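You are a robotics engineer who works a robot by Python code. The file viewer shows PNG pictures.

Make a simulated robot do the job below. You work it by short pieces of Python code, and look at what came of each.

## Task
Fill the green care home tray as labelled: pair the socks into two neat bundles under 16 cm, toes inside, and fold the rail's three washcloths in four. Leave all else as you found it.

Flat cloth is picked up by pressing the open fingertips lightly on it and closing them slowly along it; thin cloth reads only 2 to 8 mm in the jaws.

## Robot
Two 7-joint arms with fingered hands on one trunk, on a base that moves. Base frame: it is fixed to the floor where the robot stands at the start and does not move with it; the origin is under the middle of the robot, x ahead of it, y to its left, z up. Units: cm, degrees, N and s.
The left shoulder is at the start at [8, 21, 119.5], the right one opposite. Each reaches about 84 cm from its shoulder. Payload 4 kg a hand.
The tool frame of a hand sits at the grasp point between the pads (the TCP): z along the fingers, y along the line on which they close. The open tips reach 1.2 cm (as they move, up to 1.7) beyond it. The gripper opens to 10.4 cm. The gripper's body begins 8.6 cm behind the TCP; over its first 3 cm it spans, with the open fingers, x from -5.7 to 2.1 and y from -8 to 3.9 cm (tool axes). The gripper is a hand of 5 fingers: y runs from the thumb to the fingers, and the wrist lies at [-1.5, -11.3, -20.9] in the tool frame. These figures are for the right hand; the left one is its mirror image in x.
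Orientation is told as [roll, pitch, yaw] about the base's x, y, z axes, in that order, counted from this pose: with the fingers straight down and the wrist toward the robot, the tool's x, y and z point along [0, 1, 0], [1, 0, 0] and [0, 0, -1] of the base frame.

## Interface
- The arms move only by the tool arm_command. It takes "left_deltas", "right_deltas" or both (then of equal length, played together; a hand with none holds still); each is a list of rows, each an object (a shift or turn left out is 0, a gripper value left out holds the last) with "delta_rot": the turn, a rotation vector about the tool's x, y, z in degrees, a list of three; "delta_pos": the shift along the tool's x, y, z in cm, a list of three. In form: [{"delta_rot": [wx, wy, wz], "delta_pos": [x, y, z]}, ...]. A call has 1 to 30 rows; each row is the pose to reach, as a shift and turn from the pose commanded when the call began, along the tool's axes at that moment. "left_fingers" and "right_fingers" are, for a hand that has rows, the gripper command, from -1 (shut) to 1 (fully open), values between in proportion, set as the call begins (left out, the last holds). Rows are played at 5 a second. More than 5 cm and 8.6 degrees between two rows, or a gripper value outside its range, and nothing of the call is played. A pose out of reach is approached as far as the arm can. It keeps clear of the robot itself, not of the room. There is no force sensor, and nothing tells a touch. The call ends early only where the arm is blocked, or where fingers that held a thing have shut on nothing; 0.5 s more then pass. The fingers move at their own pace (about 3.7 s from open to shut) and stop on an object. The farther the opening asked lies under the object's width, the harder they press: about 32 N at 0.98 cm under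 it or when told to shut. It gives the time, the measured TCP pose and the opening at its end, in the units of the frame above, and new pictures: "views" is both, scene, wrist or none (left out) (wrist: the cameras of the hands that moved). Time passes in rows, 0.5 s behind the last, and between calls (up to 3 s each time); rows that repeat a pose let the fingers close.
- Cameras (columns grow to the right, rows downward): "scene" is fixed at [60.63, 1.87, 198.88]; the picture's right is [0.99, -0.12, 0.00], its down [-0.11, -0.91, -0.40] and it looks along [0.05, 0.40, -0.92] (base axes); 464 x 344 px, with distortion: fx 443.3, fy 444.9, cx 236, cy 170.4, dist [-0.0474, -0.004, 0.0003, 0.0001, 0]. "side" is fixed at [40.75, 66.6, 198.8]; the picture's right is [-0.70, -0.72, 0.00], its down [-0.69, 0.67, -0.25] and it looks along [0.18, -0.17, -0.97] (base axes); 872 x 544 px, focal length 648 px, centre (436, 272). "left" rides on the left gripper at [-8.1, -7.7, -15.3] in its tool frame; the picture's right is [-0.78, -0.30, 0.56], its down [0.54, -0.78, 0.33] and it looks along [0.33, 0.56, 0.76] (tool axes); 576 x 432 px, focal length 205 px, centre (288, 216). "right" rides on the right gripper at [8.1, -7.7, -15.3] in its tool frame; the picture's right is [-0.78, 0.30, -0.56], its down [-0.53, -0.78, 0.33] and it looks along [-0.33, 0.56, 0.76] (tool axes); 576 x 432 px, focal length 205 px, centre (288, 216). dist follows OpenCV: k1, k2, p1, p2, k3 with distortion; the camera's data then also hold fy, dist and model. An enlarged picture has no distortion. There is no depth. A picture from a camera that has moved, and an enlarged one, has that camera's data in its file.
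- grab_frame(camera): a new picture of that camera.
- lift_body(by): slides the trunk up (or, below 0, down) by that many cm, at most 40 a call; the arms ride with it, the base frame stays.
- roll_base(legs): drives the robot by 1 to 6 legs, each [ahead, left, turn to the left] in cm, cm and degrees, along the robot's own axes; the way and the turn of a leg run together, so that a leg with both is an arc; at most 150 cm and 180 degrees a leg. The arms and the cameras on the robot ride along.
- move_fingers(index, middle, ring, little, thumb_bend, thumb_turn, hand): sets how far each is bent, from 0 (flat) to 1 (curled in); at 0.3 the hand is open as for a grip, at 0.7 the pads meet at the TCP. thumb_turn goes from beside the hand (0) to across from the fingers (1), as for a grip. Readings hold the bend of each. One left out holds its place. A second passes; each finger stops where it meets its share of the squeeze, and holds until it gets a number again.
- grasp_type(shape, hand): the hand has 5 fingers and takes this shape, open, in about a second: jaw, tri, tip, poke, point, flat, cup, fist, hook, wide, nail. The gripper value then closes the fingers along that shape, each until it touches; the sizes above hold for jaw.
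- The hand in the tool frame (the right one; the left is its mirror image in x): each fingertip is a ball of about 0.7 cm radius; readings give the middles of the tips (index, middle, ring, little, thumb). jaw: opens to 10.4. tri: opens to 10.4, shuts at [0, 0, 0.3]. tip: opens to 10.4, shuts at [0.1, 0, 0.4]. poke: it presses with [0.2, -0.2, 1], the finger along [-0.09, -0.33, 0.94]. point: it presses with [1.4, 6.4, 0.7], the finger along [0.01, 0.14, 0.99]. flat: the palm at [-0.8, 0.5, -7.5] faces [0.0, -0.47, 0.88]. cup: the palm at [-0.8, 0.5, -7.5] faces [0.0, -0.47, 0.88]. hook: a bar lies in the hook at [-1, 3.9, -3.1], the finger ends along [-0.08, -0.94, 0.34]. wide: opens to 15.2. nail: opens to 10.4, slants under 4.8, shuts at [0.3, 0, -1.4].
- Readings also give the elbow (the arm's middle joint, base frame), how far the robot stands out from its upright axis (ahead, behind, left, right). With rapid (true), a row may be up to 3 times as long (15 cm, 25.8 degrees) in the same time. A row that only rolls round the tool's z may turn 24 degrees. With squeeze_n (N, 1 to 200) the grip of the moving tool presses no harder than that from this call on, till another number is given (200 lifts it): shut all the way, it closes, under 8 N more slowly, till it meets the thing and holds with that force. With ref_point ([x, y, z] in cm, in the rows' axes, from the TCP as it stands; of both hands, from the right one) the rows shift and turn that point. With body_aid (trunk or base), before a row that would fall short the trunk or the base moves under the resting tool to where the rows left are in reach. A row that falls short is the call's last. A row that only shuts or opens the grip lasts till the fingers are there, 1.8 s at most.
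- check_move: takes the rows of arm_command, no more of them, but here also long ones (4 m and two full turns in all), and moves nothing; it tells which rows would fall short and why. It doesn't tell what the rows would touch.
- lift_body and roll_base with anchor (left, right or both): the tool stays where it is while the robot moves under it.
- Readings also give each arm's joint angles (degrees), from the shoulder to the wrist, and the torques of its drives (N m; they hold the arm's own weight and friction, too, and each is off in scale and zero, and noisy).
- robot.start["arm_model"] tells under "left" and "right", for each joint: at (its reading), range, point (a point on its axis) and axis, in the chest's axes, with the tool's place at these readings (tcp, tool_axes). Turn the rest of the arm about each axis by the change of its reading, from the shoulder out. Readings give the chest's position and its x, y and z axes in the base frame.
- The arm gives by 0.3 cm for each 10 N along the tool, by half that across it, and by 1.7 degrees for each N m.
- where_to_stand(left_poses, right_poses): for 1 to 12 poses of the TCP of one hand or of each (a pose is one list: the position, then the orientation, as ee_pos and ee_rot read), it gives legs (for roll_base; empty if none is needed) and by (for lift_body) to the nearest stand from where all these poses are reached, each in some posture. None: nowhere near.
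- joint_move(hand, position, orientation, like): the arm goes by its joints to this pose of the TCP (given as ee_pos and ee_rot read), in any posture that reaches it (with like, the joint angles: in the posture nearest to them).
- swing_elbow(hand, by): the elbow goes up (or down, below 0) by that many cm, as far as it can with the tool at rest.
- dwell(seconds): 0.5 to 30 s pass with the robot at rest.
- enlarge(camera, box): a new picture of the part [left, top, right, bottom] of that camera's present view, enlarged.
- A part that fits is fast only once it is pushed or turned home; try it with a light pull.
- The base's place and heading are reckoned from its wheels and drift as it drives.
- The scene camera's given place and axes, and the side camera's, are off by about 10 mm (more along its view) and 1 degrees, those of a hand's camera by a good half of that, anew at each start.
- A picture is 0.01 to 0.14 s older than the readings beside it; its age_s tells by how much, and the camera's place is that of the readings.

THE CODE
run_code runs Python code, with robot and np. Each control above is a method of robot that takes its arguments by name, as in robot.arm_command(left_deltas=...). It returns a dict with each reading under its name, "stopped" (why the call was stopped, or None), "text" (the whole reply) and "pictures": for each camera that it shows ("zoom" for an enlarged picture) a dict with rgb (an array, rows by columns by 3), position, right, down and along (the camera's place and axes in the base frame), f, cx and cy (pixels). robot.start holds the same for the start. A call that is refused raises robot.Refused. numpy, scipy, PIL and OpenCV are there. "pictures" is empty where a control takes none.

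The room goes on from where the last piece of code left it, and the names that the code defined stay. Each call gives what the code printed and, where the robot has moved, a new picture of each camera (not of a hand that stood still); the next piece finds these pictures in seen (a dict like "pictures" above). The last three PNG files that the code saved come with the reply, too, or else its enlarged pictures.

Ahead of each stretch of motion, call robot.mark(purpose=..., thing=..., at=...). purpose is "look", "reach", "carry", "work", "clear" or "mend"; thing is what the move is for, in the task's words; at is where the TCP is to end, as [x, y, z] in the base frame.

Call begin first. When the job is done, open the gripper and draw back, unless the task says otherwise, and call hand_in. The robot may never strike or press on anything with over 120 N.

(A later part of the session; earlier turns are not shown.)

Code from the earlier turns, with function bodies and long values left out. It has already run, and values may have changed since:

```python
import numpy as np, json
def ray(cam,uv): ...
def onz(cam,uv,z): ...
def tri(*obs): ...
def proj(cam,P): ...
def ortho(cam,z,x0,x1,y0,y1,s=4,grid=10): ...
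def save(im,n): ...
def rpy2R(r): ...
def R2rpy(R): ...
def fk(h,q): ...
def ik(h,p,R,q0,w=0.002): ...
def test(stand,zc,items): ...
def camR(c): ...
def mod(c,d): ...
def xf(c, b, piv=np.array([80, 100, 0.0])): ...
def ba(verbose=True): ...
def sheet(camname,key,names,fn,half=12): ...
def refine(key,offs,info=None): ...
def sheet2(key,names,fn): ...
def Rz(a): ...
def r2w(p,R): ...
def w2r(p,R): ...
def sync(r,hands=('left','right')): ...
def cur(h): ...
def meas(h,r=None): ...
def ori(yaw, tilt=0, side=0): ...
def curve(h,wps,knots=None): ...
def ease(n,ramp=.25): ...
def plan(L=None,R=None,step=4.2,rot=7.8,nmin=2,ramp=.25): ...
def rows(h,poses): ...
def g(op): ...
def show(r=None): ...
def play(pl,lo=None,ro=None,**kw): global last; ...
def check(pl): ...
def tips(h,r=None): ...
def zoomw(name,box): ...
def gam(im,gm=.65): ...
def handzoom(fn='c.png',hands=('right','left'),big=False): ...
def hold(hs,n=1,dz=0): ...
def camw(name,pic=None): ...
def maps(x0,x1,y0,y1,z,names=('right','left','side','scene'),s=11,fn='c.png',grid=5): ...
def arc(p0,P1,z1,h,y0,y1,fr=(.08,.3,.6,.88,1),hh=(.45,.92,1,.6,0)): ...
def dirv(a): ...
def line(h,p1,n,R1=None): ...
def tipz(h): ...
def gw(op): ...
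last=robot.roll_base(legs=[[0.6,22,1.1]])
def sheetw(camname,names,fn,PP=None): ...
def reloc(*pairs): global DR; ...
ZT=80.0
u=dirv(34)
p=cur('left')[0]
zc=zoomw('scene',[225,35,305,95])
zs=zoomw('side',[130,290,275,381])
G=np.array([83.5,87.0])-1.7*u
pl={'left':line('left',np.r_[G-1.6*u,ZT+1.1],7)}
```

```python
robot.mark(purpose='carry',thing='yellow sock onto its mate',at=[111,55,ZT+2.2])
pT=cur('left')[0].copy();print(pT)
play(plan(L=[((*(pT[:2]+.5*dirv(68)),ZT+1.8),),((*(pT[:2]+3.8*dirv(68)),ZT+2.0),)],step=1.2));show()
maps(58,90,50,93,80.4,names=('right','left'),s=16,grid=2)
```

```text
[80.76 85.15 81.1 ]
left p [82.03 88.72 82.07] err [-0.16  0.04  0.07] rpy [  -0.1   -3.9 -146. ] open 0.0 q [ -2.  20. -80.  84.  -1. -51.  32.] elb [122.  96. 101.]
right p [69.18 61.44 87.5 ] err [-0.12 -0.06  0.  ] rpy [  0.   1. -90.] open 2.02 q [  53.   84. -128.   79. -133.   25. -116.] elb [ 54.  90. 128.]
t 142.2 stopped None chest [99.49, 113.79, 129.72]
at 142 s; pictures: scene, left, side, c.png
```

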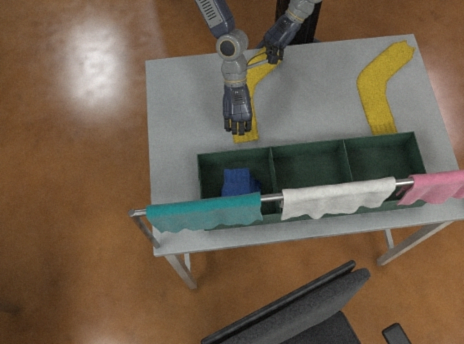

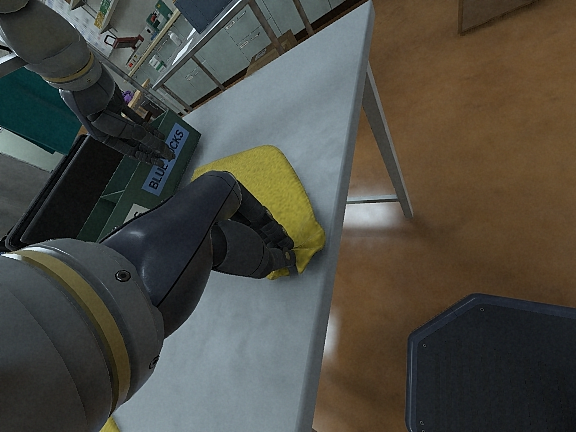

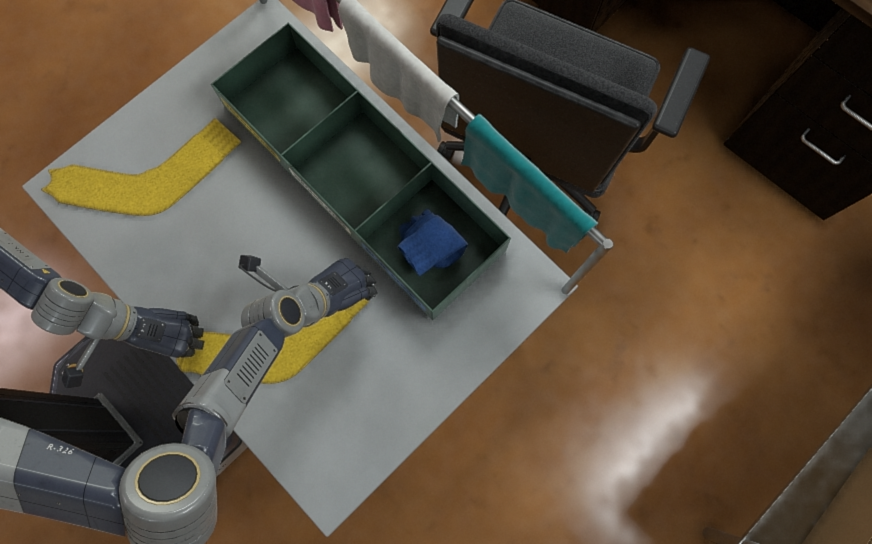

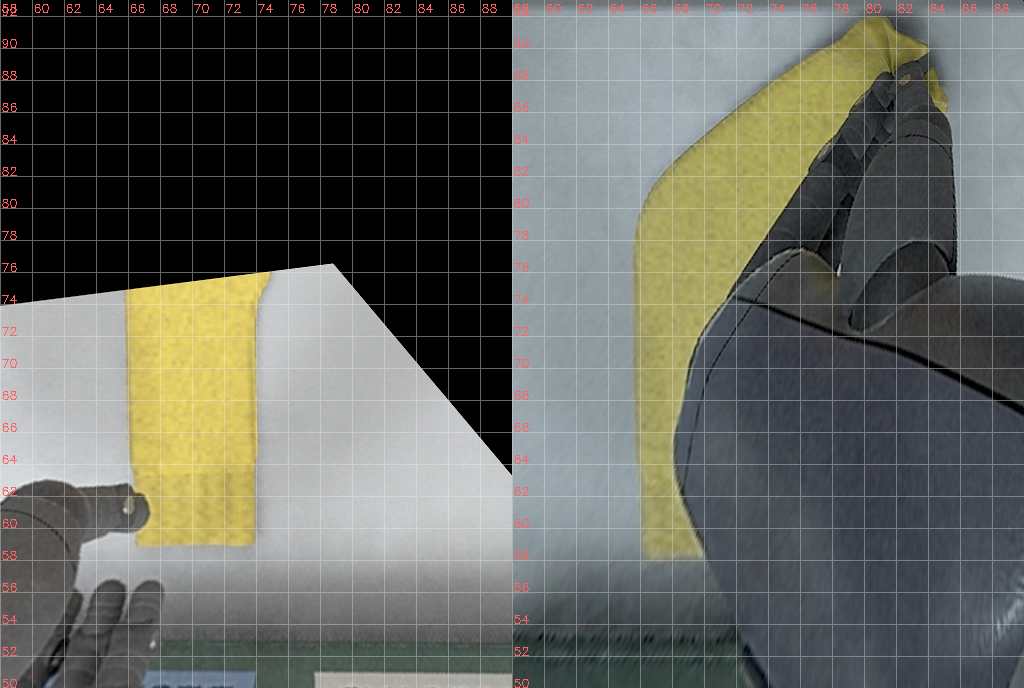

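```python
play(plan(R=[((70.4,60.9,ZT+4),ori(-90,0)),((70.5,60.9,ZT+1.7),)],step=2),ro=2.8);print(last['right_opening'])
play({'right':line('right',(70.5,60.9,ZT+1.05),2)});print(tipz('right'))
pl={'right':line('right',(70.5,62.1,ZT+1.1),5)};pl['right']+=[pl['right'][-1]]
play(pl,ro=0);print(tipz('right'),last['right_fingertips']);show()
handzoom('b.png')
```

```text
2.55
[80.12 80.19 80.57 81.71 80.33]
[80.33 80.1  80.57 81.89 80.33] [[0.66, 0.3, 0.34], [-1.15, 0.38, 0.57], [-2.78, 0.03, 0.1], [-4.27, 0.14, -1.23], [-0.05, -0.98, 0.34]]
left p [82.07 88.75 82.02] err [-0.12  0.07  0.02] rpy [  -0.1   -3.9 -146. ] open 0.0 q [ -2.  20. -80.  84.  -1. -51.  32.] elb [122.  96. 101.]
right p [70.45 62.   81.37] err [-0.05 -0.1   0.27] rpy [  0.1  -0.1 -90. ] open 0.0 q [  54.   69. -124.   72. -146.   25. -116.] elb [ 54.  91. 120.]
t 145.9 stopped None chest [99.53, 113.87, 129.71]
at 146 s; pictures: scene, right, side, b.png
```

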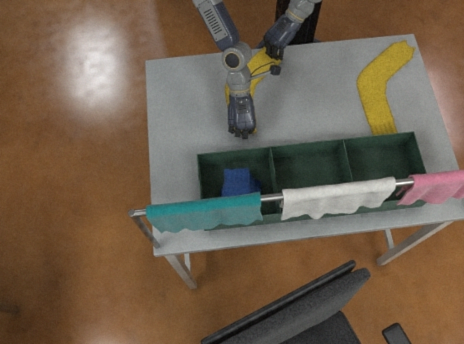

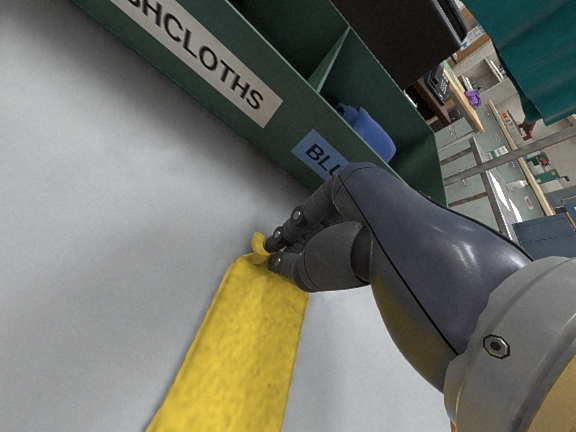

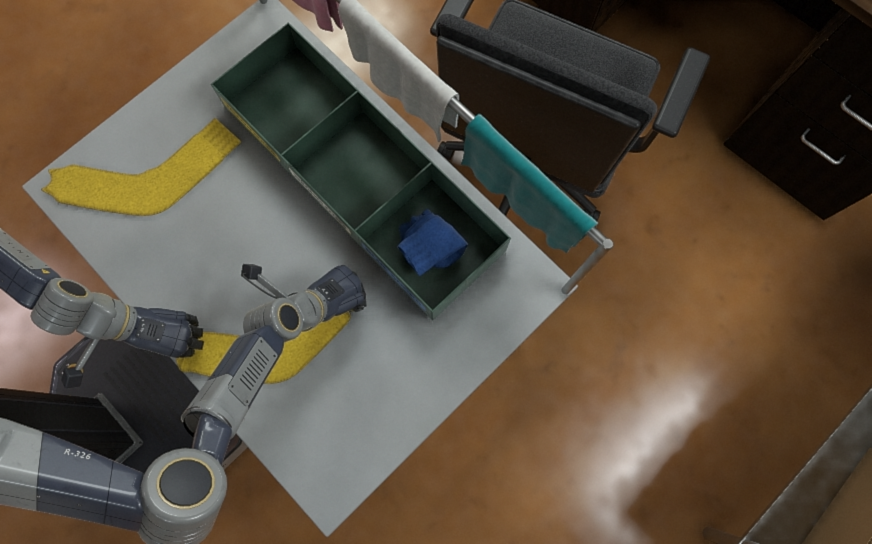

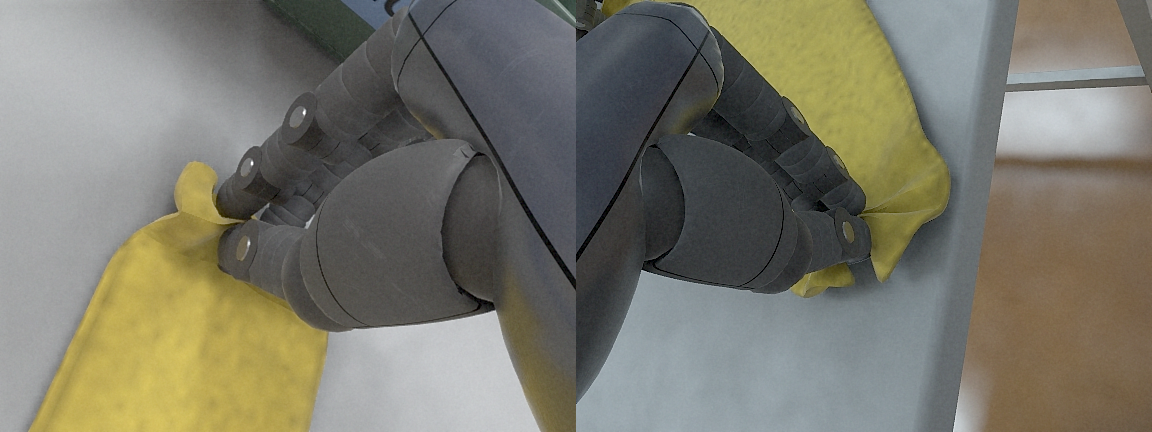

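```python
dL=np.array([125.0,85.2]);dR=np.array([112.05,58.5])
nrm=np.array([dL[1]-dR[1],-(dL[0]-dR[0])]);nrm/=np.linalg.norm(nrm)
pl0=cur('left')[0][:2];pr0=cur('right')[0][:2];print(np.linalg.norm(pl0-pr0),np.linalg.norm(dL-dR))
oL=ori(-146,0);oR=ori(-89,8)
pl=plan(L=[((*(pl0+[0,-.8]),ZT+8),),((*(pl0+[10,-1.5]),ZT+16),ori(-146,2)),((*(dL-9.5*nrm),ZT+15),oL),((*(dL-9.2*nrm),ZT+11.6),)],
        R=[((*(pr0+[-.6,-1]),ZT+8),),((*(pr0+[8.7,-1.3]),ZT+16),ori(-90,3)),((*(dR-9.5*nrm),ZT+15),oR),((*(dR-9.2*nrm),ZT+11.6),)],step=3.3);check(pl)
play(pl);show()
zc=zoomw('scene',[320,10,464,150]);save(gam(zc['rgb'],.7),'a.png')
```

```text
29.034289319121026 29.674778853430404
24 rows: every row is in reach
left fingertips at the last pose, as now bent (base frame): [[114.8, 86.0, 91.2], [115.6, 85.0, 91.1], [116.7, 83.6, 91.5], [117.4, 82.3, 92.8], [116.1, 86.4, 91.2]]
right fingertips at the last pose, as now bent (base frame): [[102.8, 59.4, 91.4], [100.7, 59.2, 91.2], [99.1, 59.4, 91.6], [97.6, 59.5, 92.9], [101.8, 60.4, 91.1]]
left p [116.53  89.24  91.6 ] err [-0.2   0.02  0.  ] rpy [  -0.1    0.3 -146.1] open 0.0 q [  96.   66. -133.  127.   51.  -40.  -13.] elb [148. 110. 119.]
right p [103.63  62.55  91.75] err [-0.14  0.03  0.15] rpy [  0.1  -7.7 -88.8] open 0.0 q [   8.   73. -110.   80. -153.   66.  -83.] elb [ 72.  78. 122.]
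t 152.1 stopped None chest [99.77, 113.8, 129.74]
at 152 s; pictures: scene, right, left, side, a.png
```

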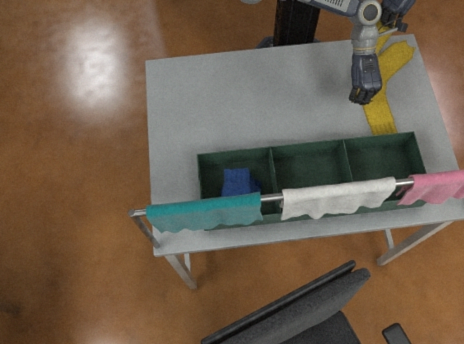

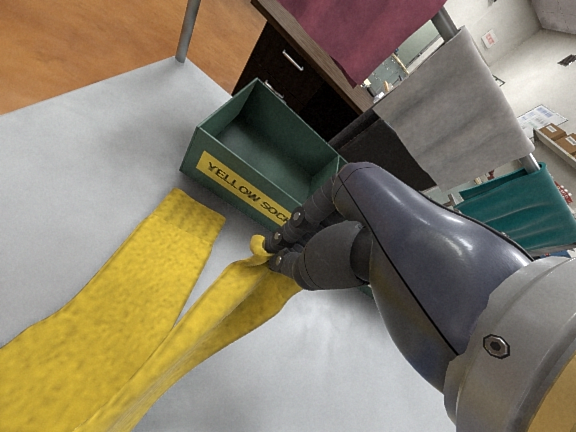

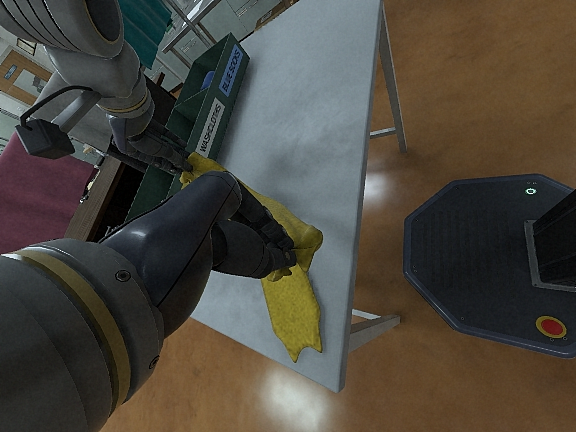

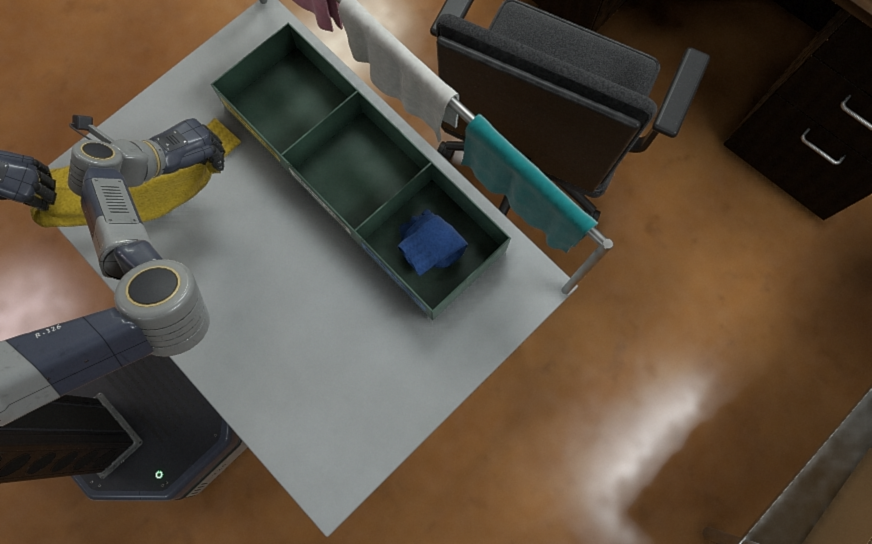

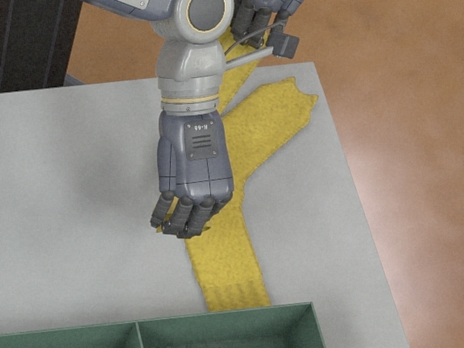

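```python
seq=[(-4.8,8.1),(0,3.3)]
pl=plan(L=[((*(dL+a*nrm),ZT+z),) for a,z in seq],R=[((*(dR+a*nrm),ZT+z),) for a,z in seq],step=1.9)
play(pl);show()
maps(102,134,50,93,80.7,s=13,grid=2)
```

```text
left p [124.89  85.21  83.35] err [-0.11  0.01  0.05] rpy [   0.2    0.  -146.1] open 0.0 q [  89.   71. -137.  103.   88.  -22.  -50.] elb [149. 106. 121.]
right p [111.97  58.47  83.41] err [-0.08 -0.03  0.11] rpy [  0.1  -7.7 -88.9] open 0.0 q [ -17.   66. -112.   42. -146.   50.  -82.] elb [ 85.  79. 119.]
t 154.6 stopped None chest [99.86, 113.77, 129.83]
at 155 s; pictures: scene, right, left, side, c.png
```

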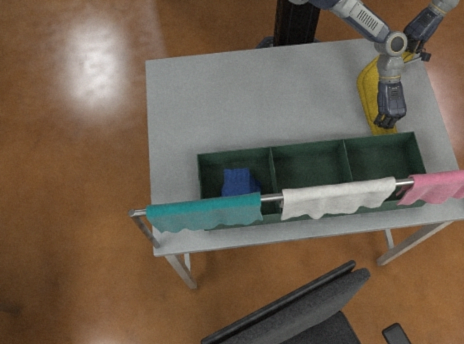

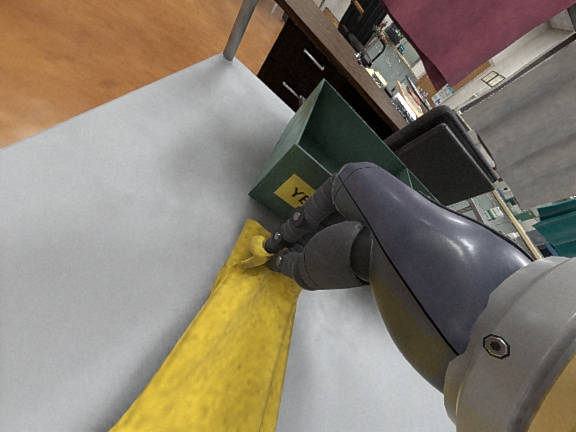

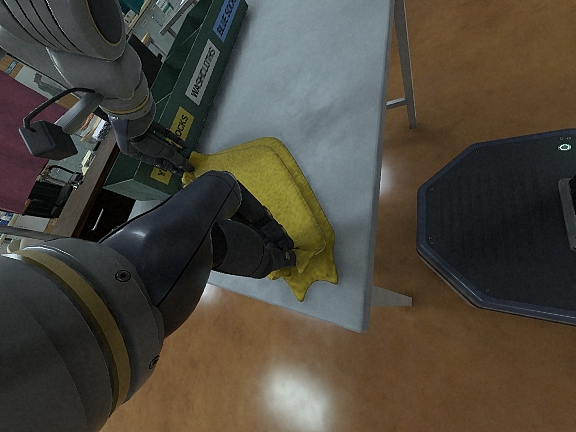

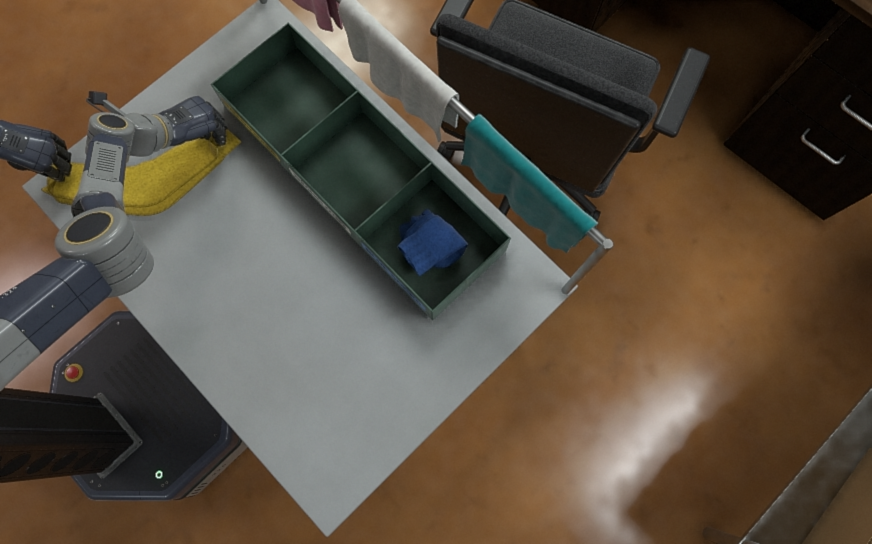

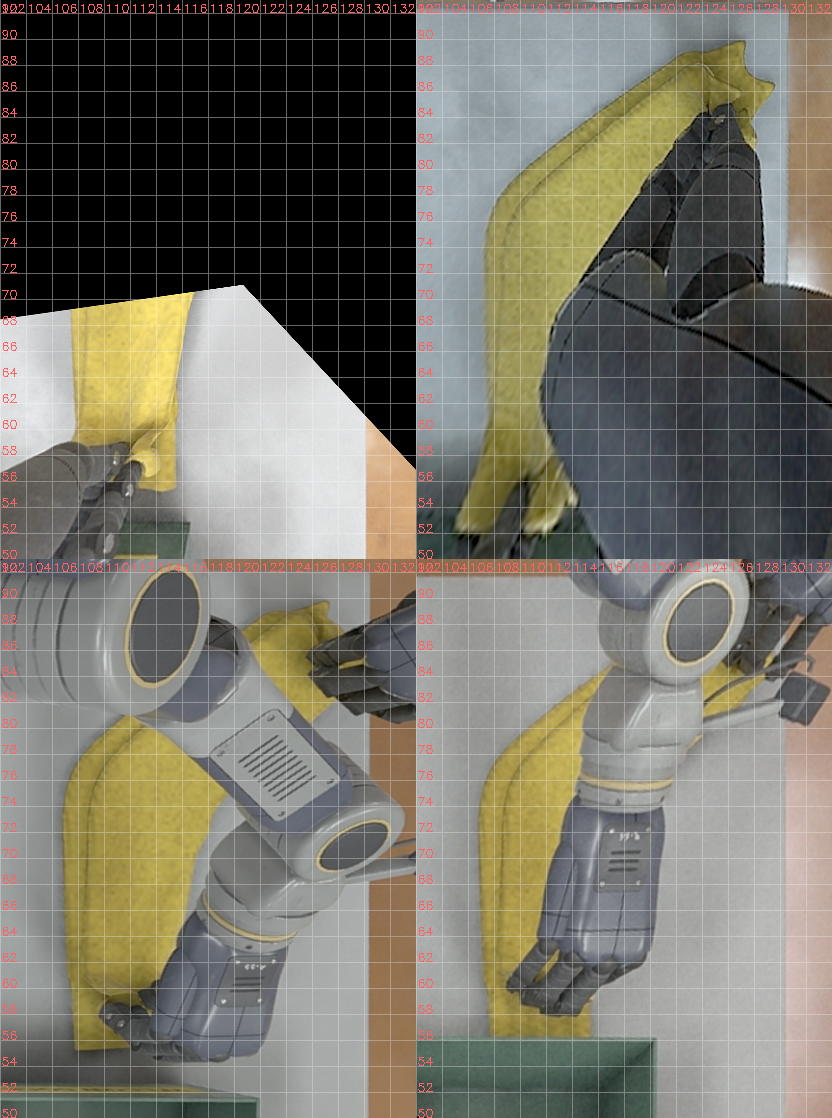

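```python
play({'left':line('left',np.r_[dL-.9*nrm,ZT+3.0],2),'right':line('right',np.r_[dR-.6*nrm,ZT+3.0],2)})
robot.mark(purpose='clear',thing='yellow sock laid on its mate',at=[111,56,ZT+5])
play({'left':line('left',np.r_[dL-.9*nrm+.8*u,ZT+3.7],5),'right':line('right',np.r_[dR-.6*nrm+[0,-.3],ZT+3.7],5)},lo=3.0,ro=2.0);show()
handzoom('b.png')
maps(102,134,50,93,80.7,s=13,grid=2)
```

```text
left p [124.73  86.06  83.67] err [-0.12  0.02 -0.03] rpy [   0.2    0.  -146.1] open 2.97 q [  90.   72. -138.  105.   87.  -21.  -49.] elb [150. 107. 122.]
right p [111.38  58.4   83.8 ] err [-0.13 -0.06  0.1 ] rpy [  0.1  -7.7 -88.9] open 1.87 q [ -16.   67. -112.   44. -146.   50.  -82.] elb [ 84.  79. 119.]
t 157.0 stopped None chest [99.85, 113.78, 129.82]
at 157 s; pictures: scene, right, left, side, b.png, c.png
```

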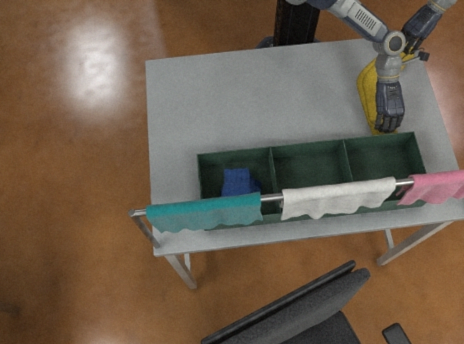

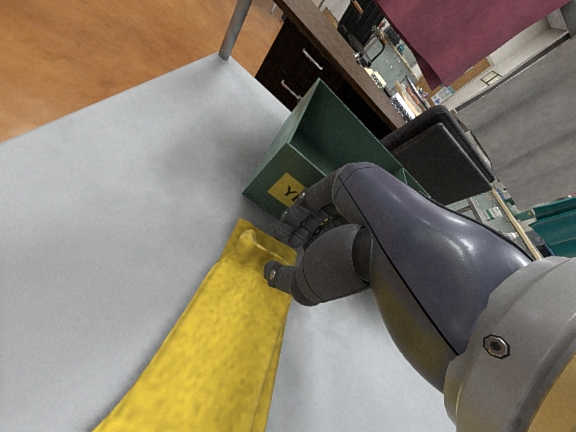

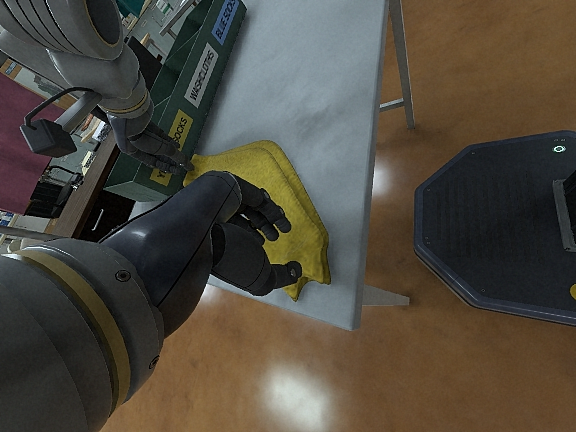

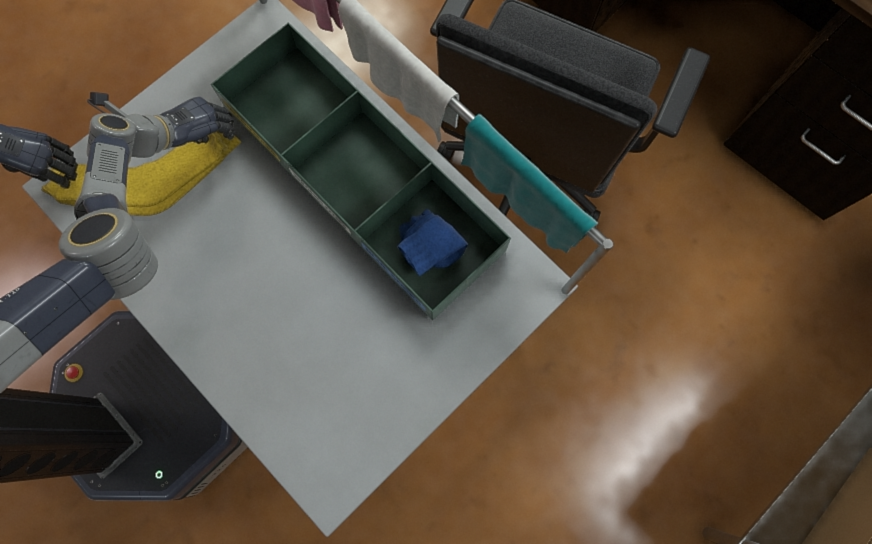

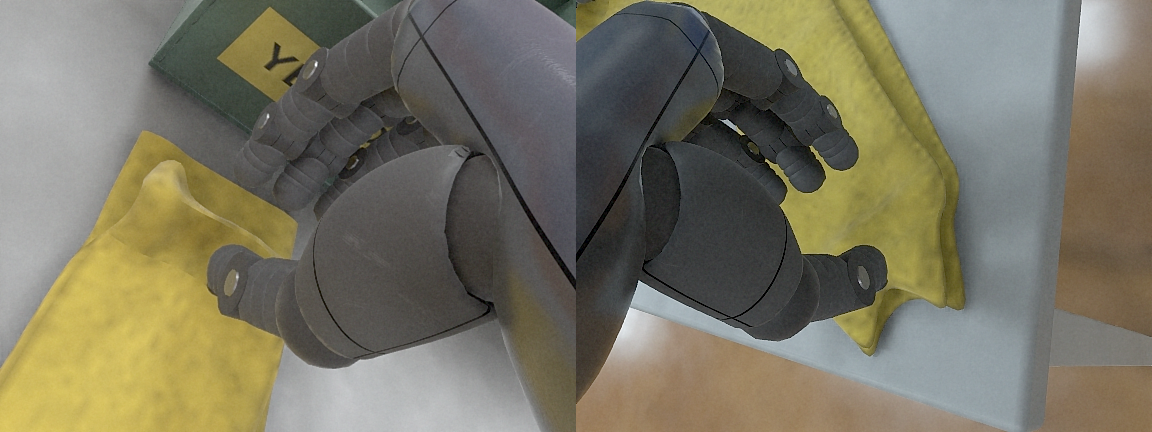

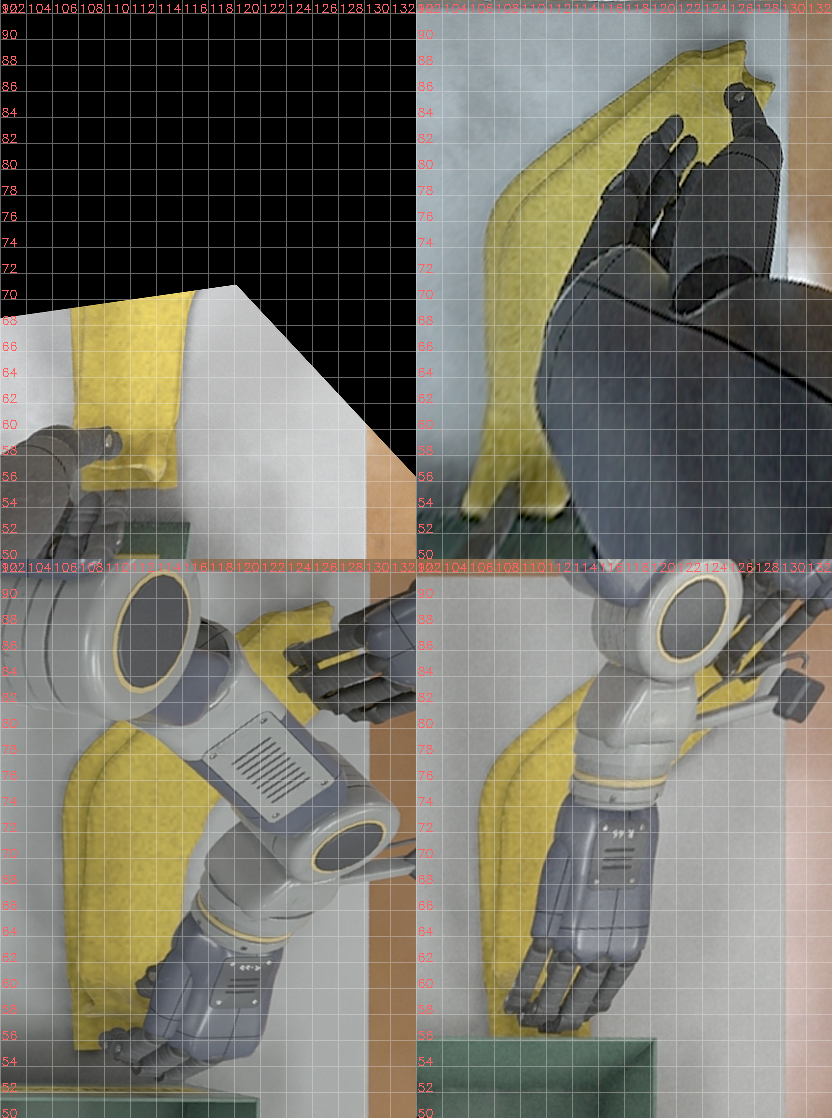

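```python
robot.mark(purpose='reach',thing='both yellow toes',at=[124.4,82.2,ZT+1.1])
G=np.array([127.7,87.1])-2.0*u
pl=plan(L=[((*(G-.3*u),ZT+3.6),ori(-146,3)),((*G,ZT+2.6),ori(-146,5.5)),((*G,ZT+1.9),)],
        R=[((110.8,60,ZT+8),ori(-89,6)),((102,63,ZT+14),ori(-89,2)),((92,66,ZT+15),ori(-88,0))],step=3.5)
play(pl,lo=4.5,ro=3.4);print(last['left_opening'])
robot.mark(purpose='work',thing='fold both yellow toes in',at=[112,70,ZT+3.5])
play({'left':line('left',np.r_[G,ZT+1.1],2)});print(tipz('left'))
pl={'left':line('left',np.r_[G-2.0*u,ZT+1.15],8)};pl['left']+=[pl['left'][-1]]
play(pl,lo=0);print(tipz('left'),last['left_fingertips'])
handzoom('b.png',hands=['left'])
```

```text
4.38
[80.68 80.63 81.09 82.23 80.21]
[80.53 80.4  80.62 81.8  80.23] [[-0.72, -0.48, 0.07], [1.05, -0.08, 0.23], [2.77, -0.02, 0.02], [4.36, 0.04, -1.16], [-0.03, -1.98, 0.22]]
at 163 s; pictures: scene, right, left, side, b.png
```

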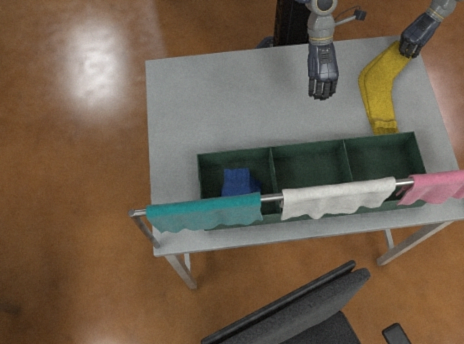

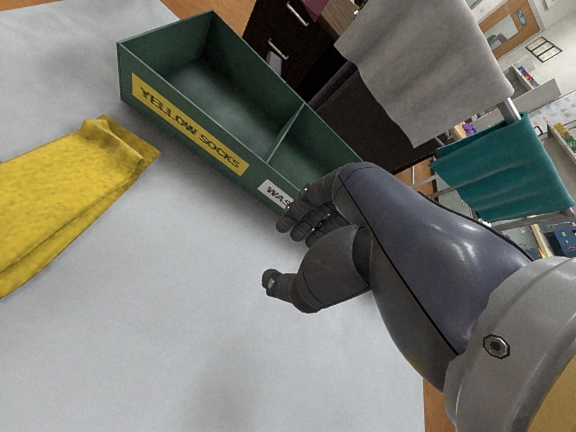

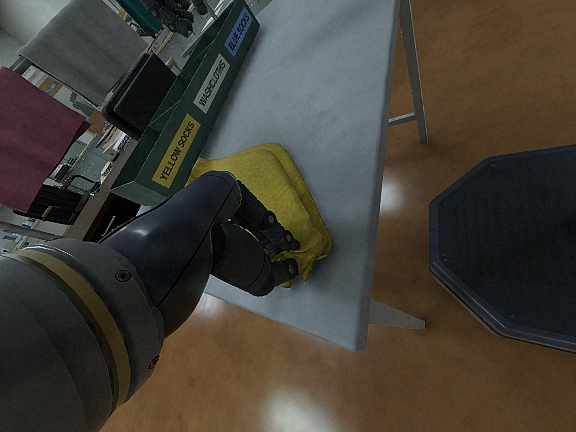

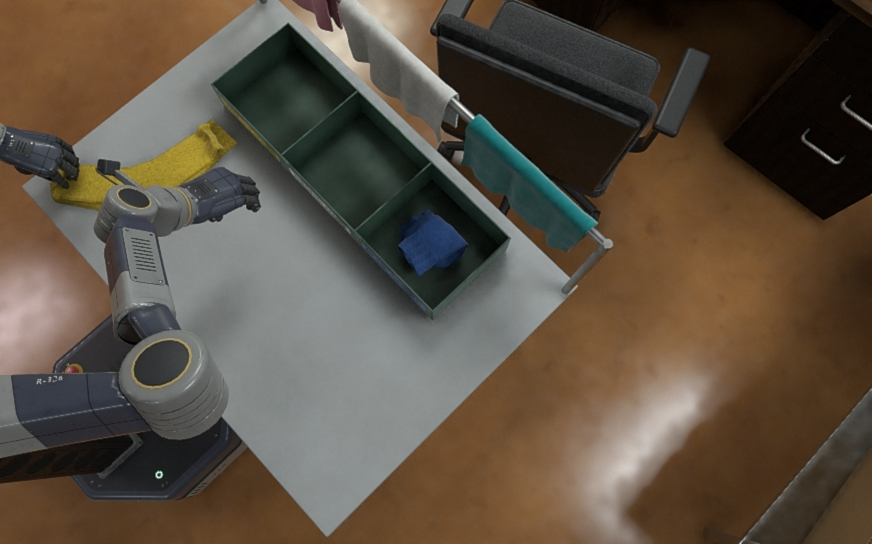

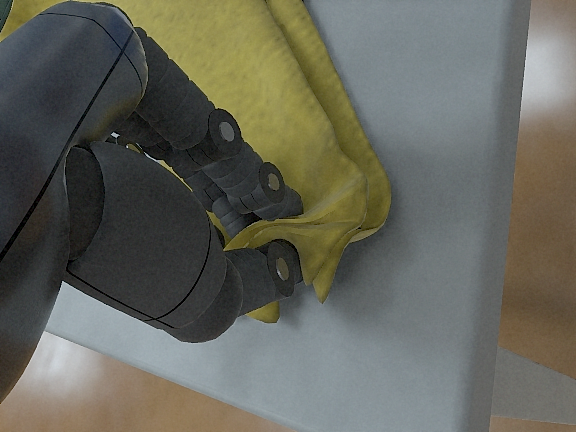

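```python
pT=cur('left')[0].copy();print(pT)
play(plan(L=[((*(pT[:2]+.4*dirv(85)),ZT+2.4),),((*(pT[:2]+3.0*dirv(85)),ZT+3.2),)],step=1.2));show();print(last['left_fingertips'])
handzoom('b.png',hands=['left'])
maps(102,134,50,93,80.7,s=13,grid=2)
```

```text
[124.38  84.86  81.15]
left p [124.44  87.84  83.21] err [-0.21 -0.01  0.01] rpy [   0.    -5.5 -146.2] open 0.2 q [ 102.   67. -139.  104.  100.  -25.  -72.] elb [148. 112. 119.]
right p [91.8  65.96 95.04] err [-0.2  -0.04  0.04] rpy [ -0.1   0.  -87.9] open 3.12 q [  30.   86. -117.   99. -141.   58.  -89.] elb [ 62.  81. 129.]
t 165.4 stopped None chest [99.74, 113.81, 129.8]
[[-0.31, -0.12, 0.19], [0.94, -0.19, 0.29], [2.77, -0.02, 0.02], [4.36, 0.04, -1.16], [0.09, -1.79, 0.2]]
at 165 s; pictures: scene, left, side, b.png, c.png
```

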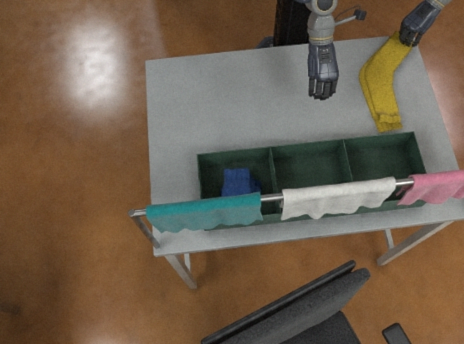

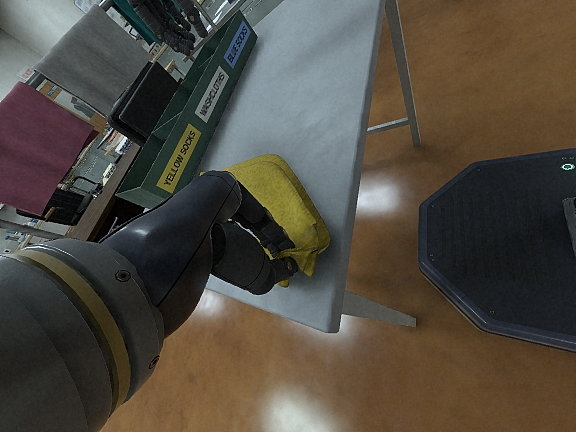

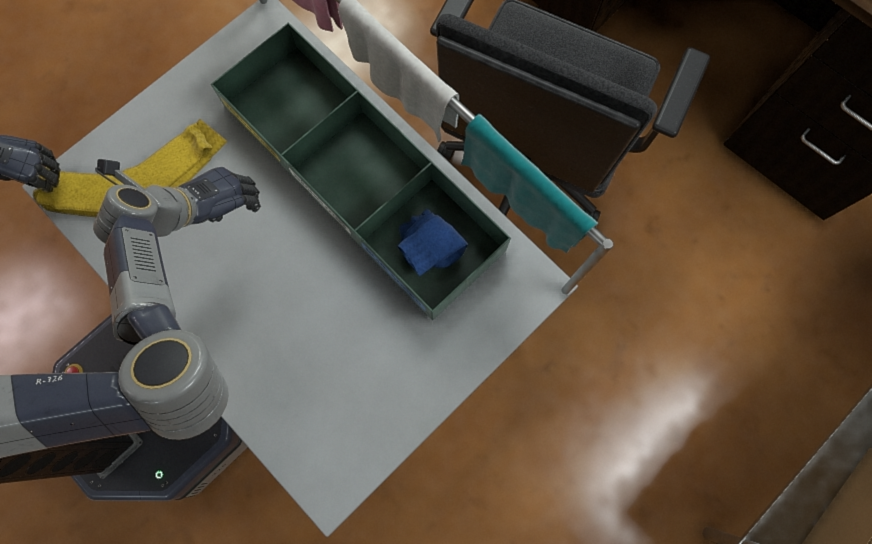

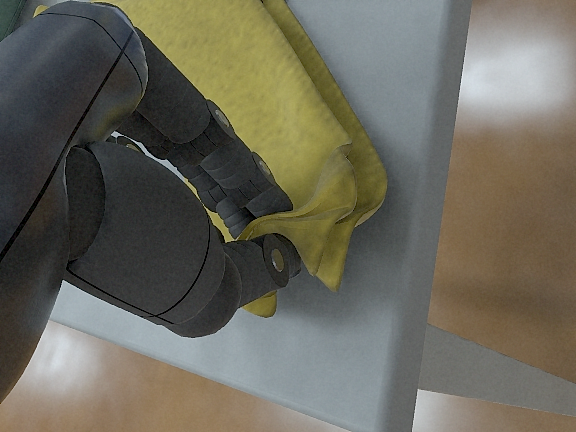

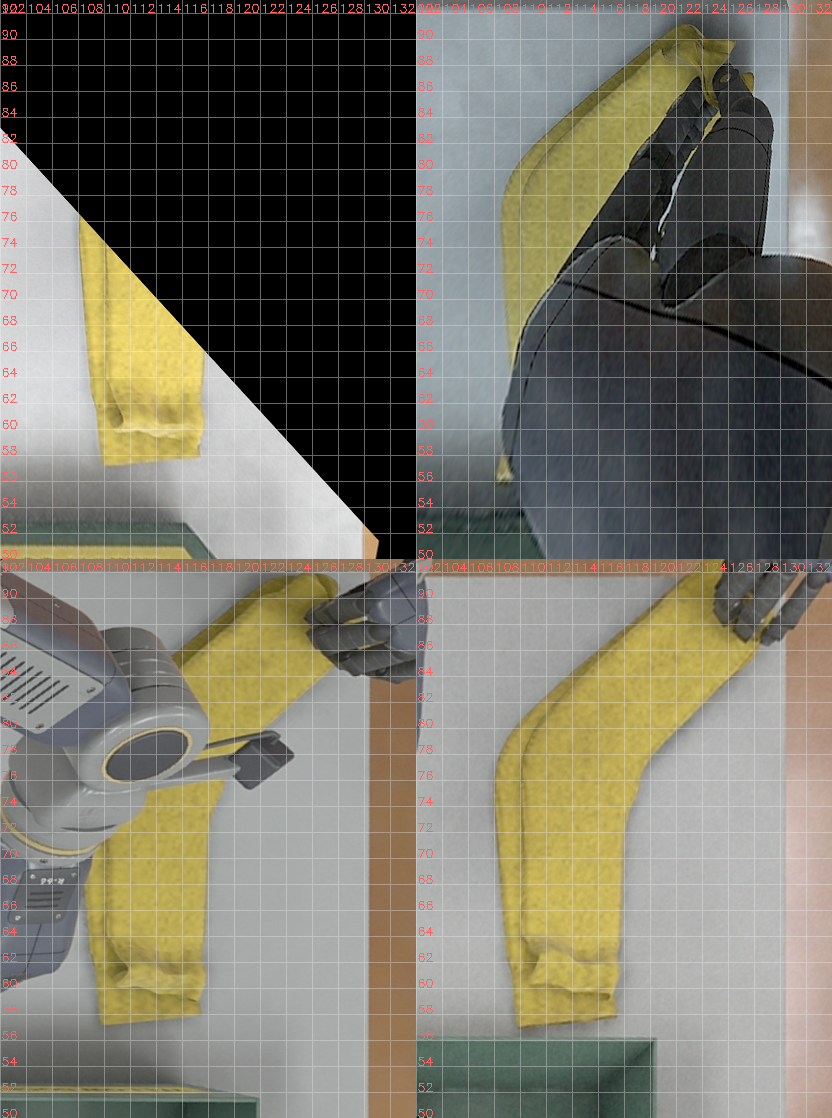

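```python
p0=cur('left')[0]
w=arc(p0,(112.6,71.6),ZT+3.0,5.6,-146,-101,fr=(.1,.32,.62,.88,1))
pl=plan(L=w,step=2.6);check(pl)
play(pl);show()
handzoom('b.png',hands=['left'],big=True)
maps(102,134,50,93,81.2,s=13,grid=2)
```

```text
14 rows: every row is in reach
left fingertips at the last pose, as now bent (base frame): [[110.5, 68.6, 82.8], [111.8, 68.4, 82.7], [113.6, 67.8, 83.0], [115.0, 67.4, 84.2], [111.3, 70.2, 82.8]]
left p [112.37  71.6   83.03] err [-0.23 -0.    0.03] rpy [   0.2    0.1 -101.3] open 0.07 q [  72.   20. -103.   96.    4.  -57.   25.] elb [131. 104. 102.]
right p [91.74 65.97 95.07] err [-0.26 -0.03  0.07] rpy [  0.    0.  -87.9] open 3.12 q [  30.   86. -116.   99. -140.   58.  -89.] elb [ 62.  81. 129.]
t 169.1 stopped None chest [99.65, 113.76, 129.75]
at 169 s; pictures: scene, left, side, b.png, c.png
```

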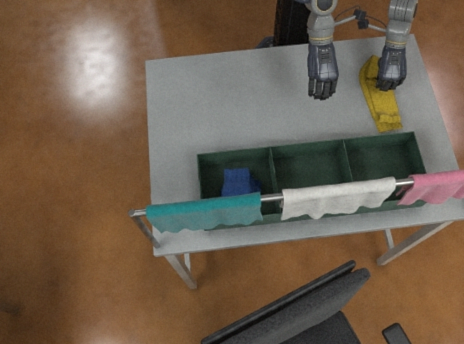

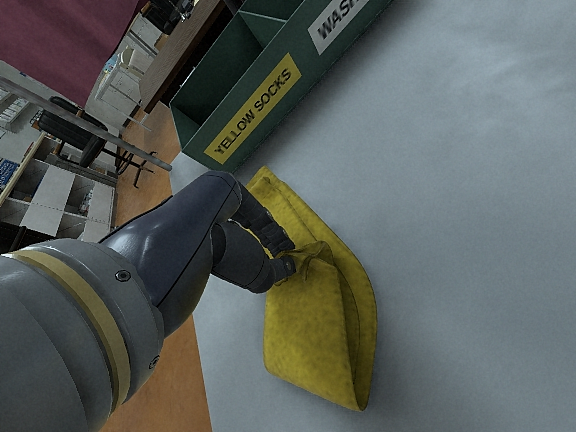

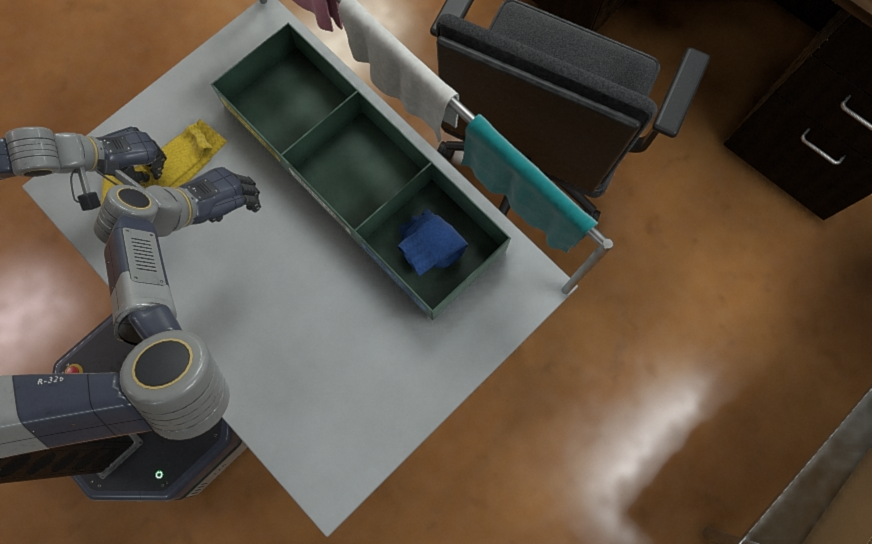

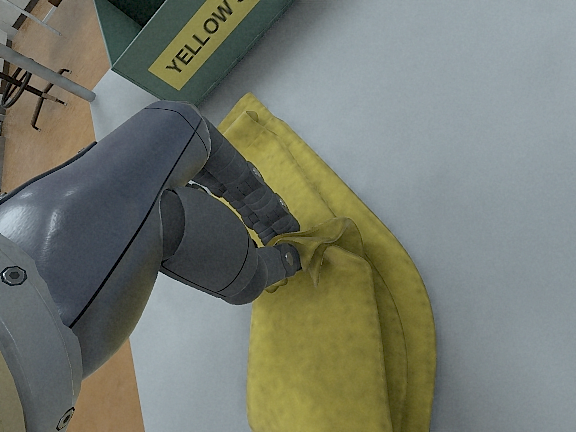

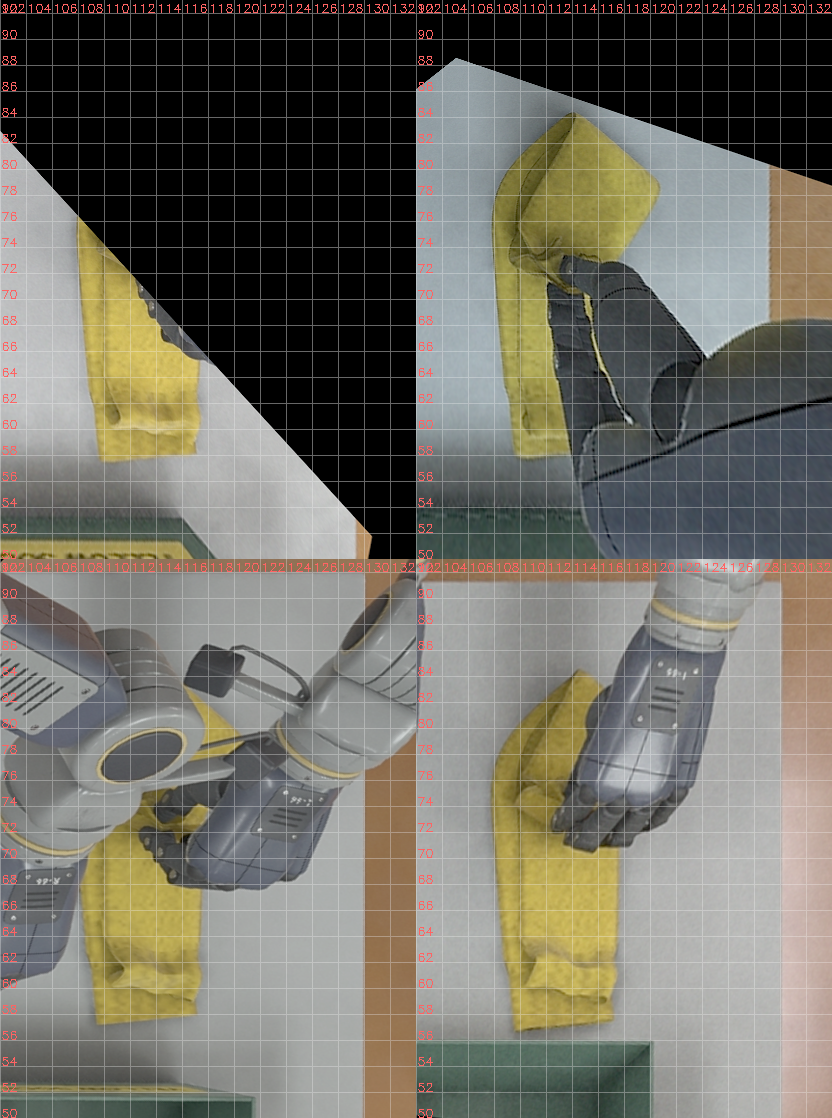

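```python
play({'left':line('left',(112.6,71.3,ZT+3.0),4)},lo=2.6)
robot.mark(purpose='reach',thing='both yellow cuffs',at=[112,56.5,ZT+1.1])
pl=plan(L=[((112.6,70.8,ZT+6.5),),((113.2,64,ZT+7.5),ori(-90,-1)),((113.5,59.9,ZT+4.6),ori(-85,-2.5)),((113.5,59.7,ZT+2.0),)],step=2.4);check(pl)
play(pl,lo=4.1);show();print(tips('left'))
handzoom('b.png',hands=['left'],big=True)
maps(102,134,50,93,81.2,names=('side','scene'),s=13,grid=2)
```

```text
12 rows: every row is in reach
left fingertips at the last pose, as now bent (base frame): [[111.1, 54.5, 81.5], [112.8, 54.5, 81.5], [114.4, 54.7, 81.9], [116.0, 54.6, 83.1], [111.4, 58.6, 81.8]]
left p [113.35  59.67  82.02] err [-0.15 -0.03  0.02] rpy [  0.4   2.6 -85. ] open 4.11 q [ 28.  36. -69.  69.   9. -58.  46.] elb [130.  92. 105.]
right p [91.73 65.96 95.08] err [-0.27 -0.04  0.08] rpy [  0.    0.  -87.9] open 3.12 q [  30.   86. -116.   99. -140.   58.  -89.] elb [ 62.  81. 129.]
t 173.7 stopped None chest [99.64, 113.7, 129.68]
[[112.98  56.99  81.48]
 [114.79  57.07  81.49]
 [116.27  57.1   81.93]
 [117.87  57.01  83.12]
 [113.13  62.56  81.89]]
at 174 s; pictures: scene, left, side, b.png, c.png
```

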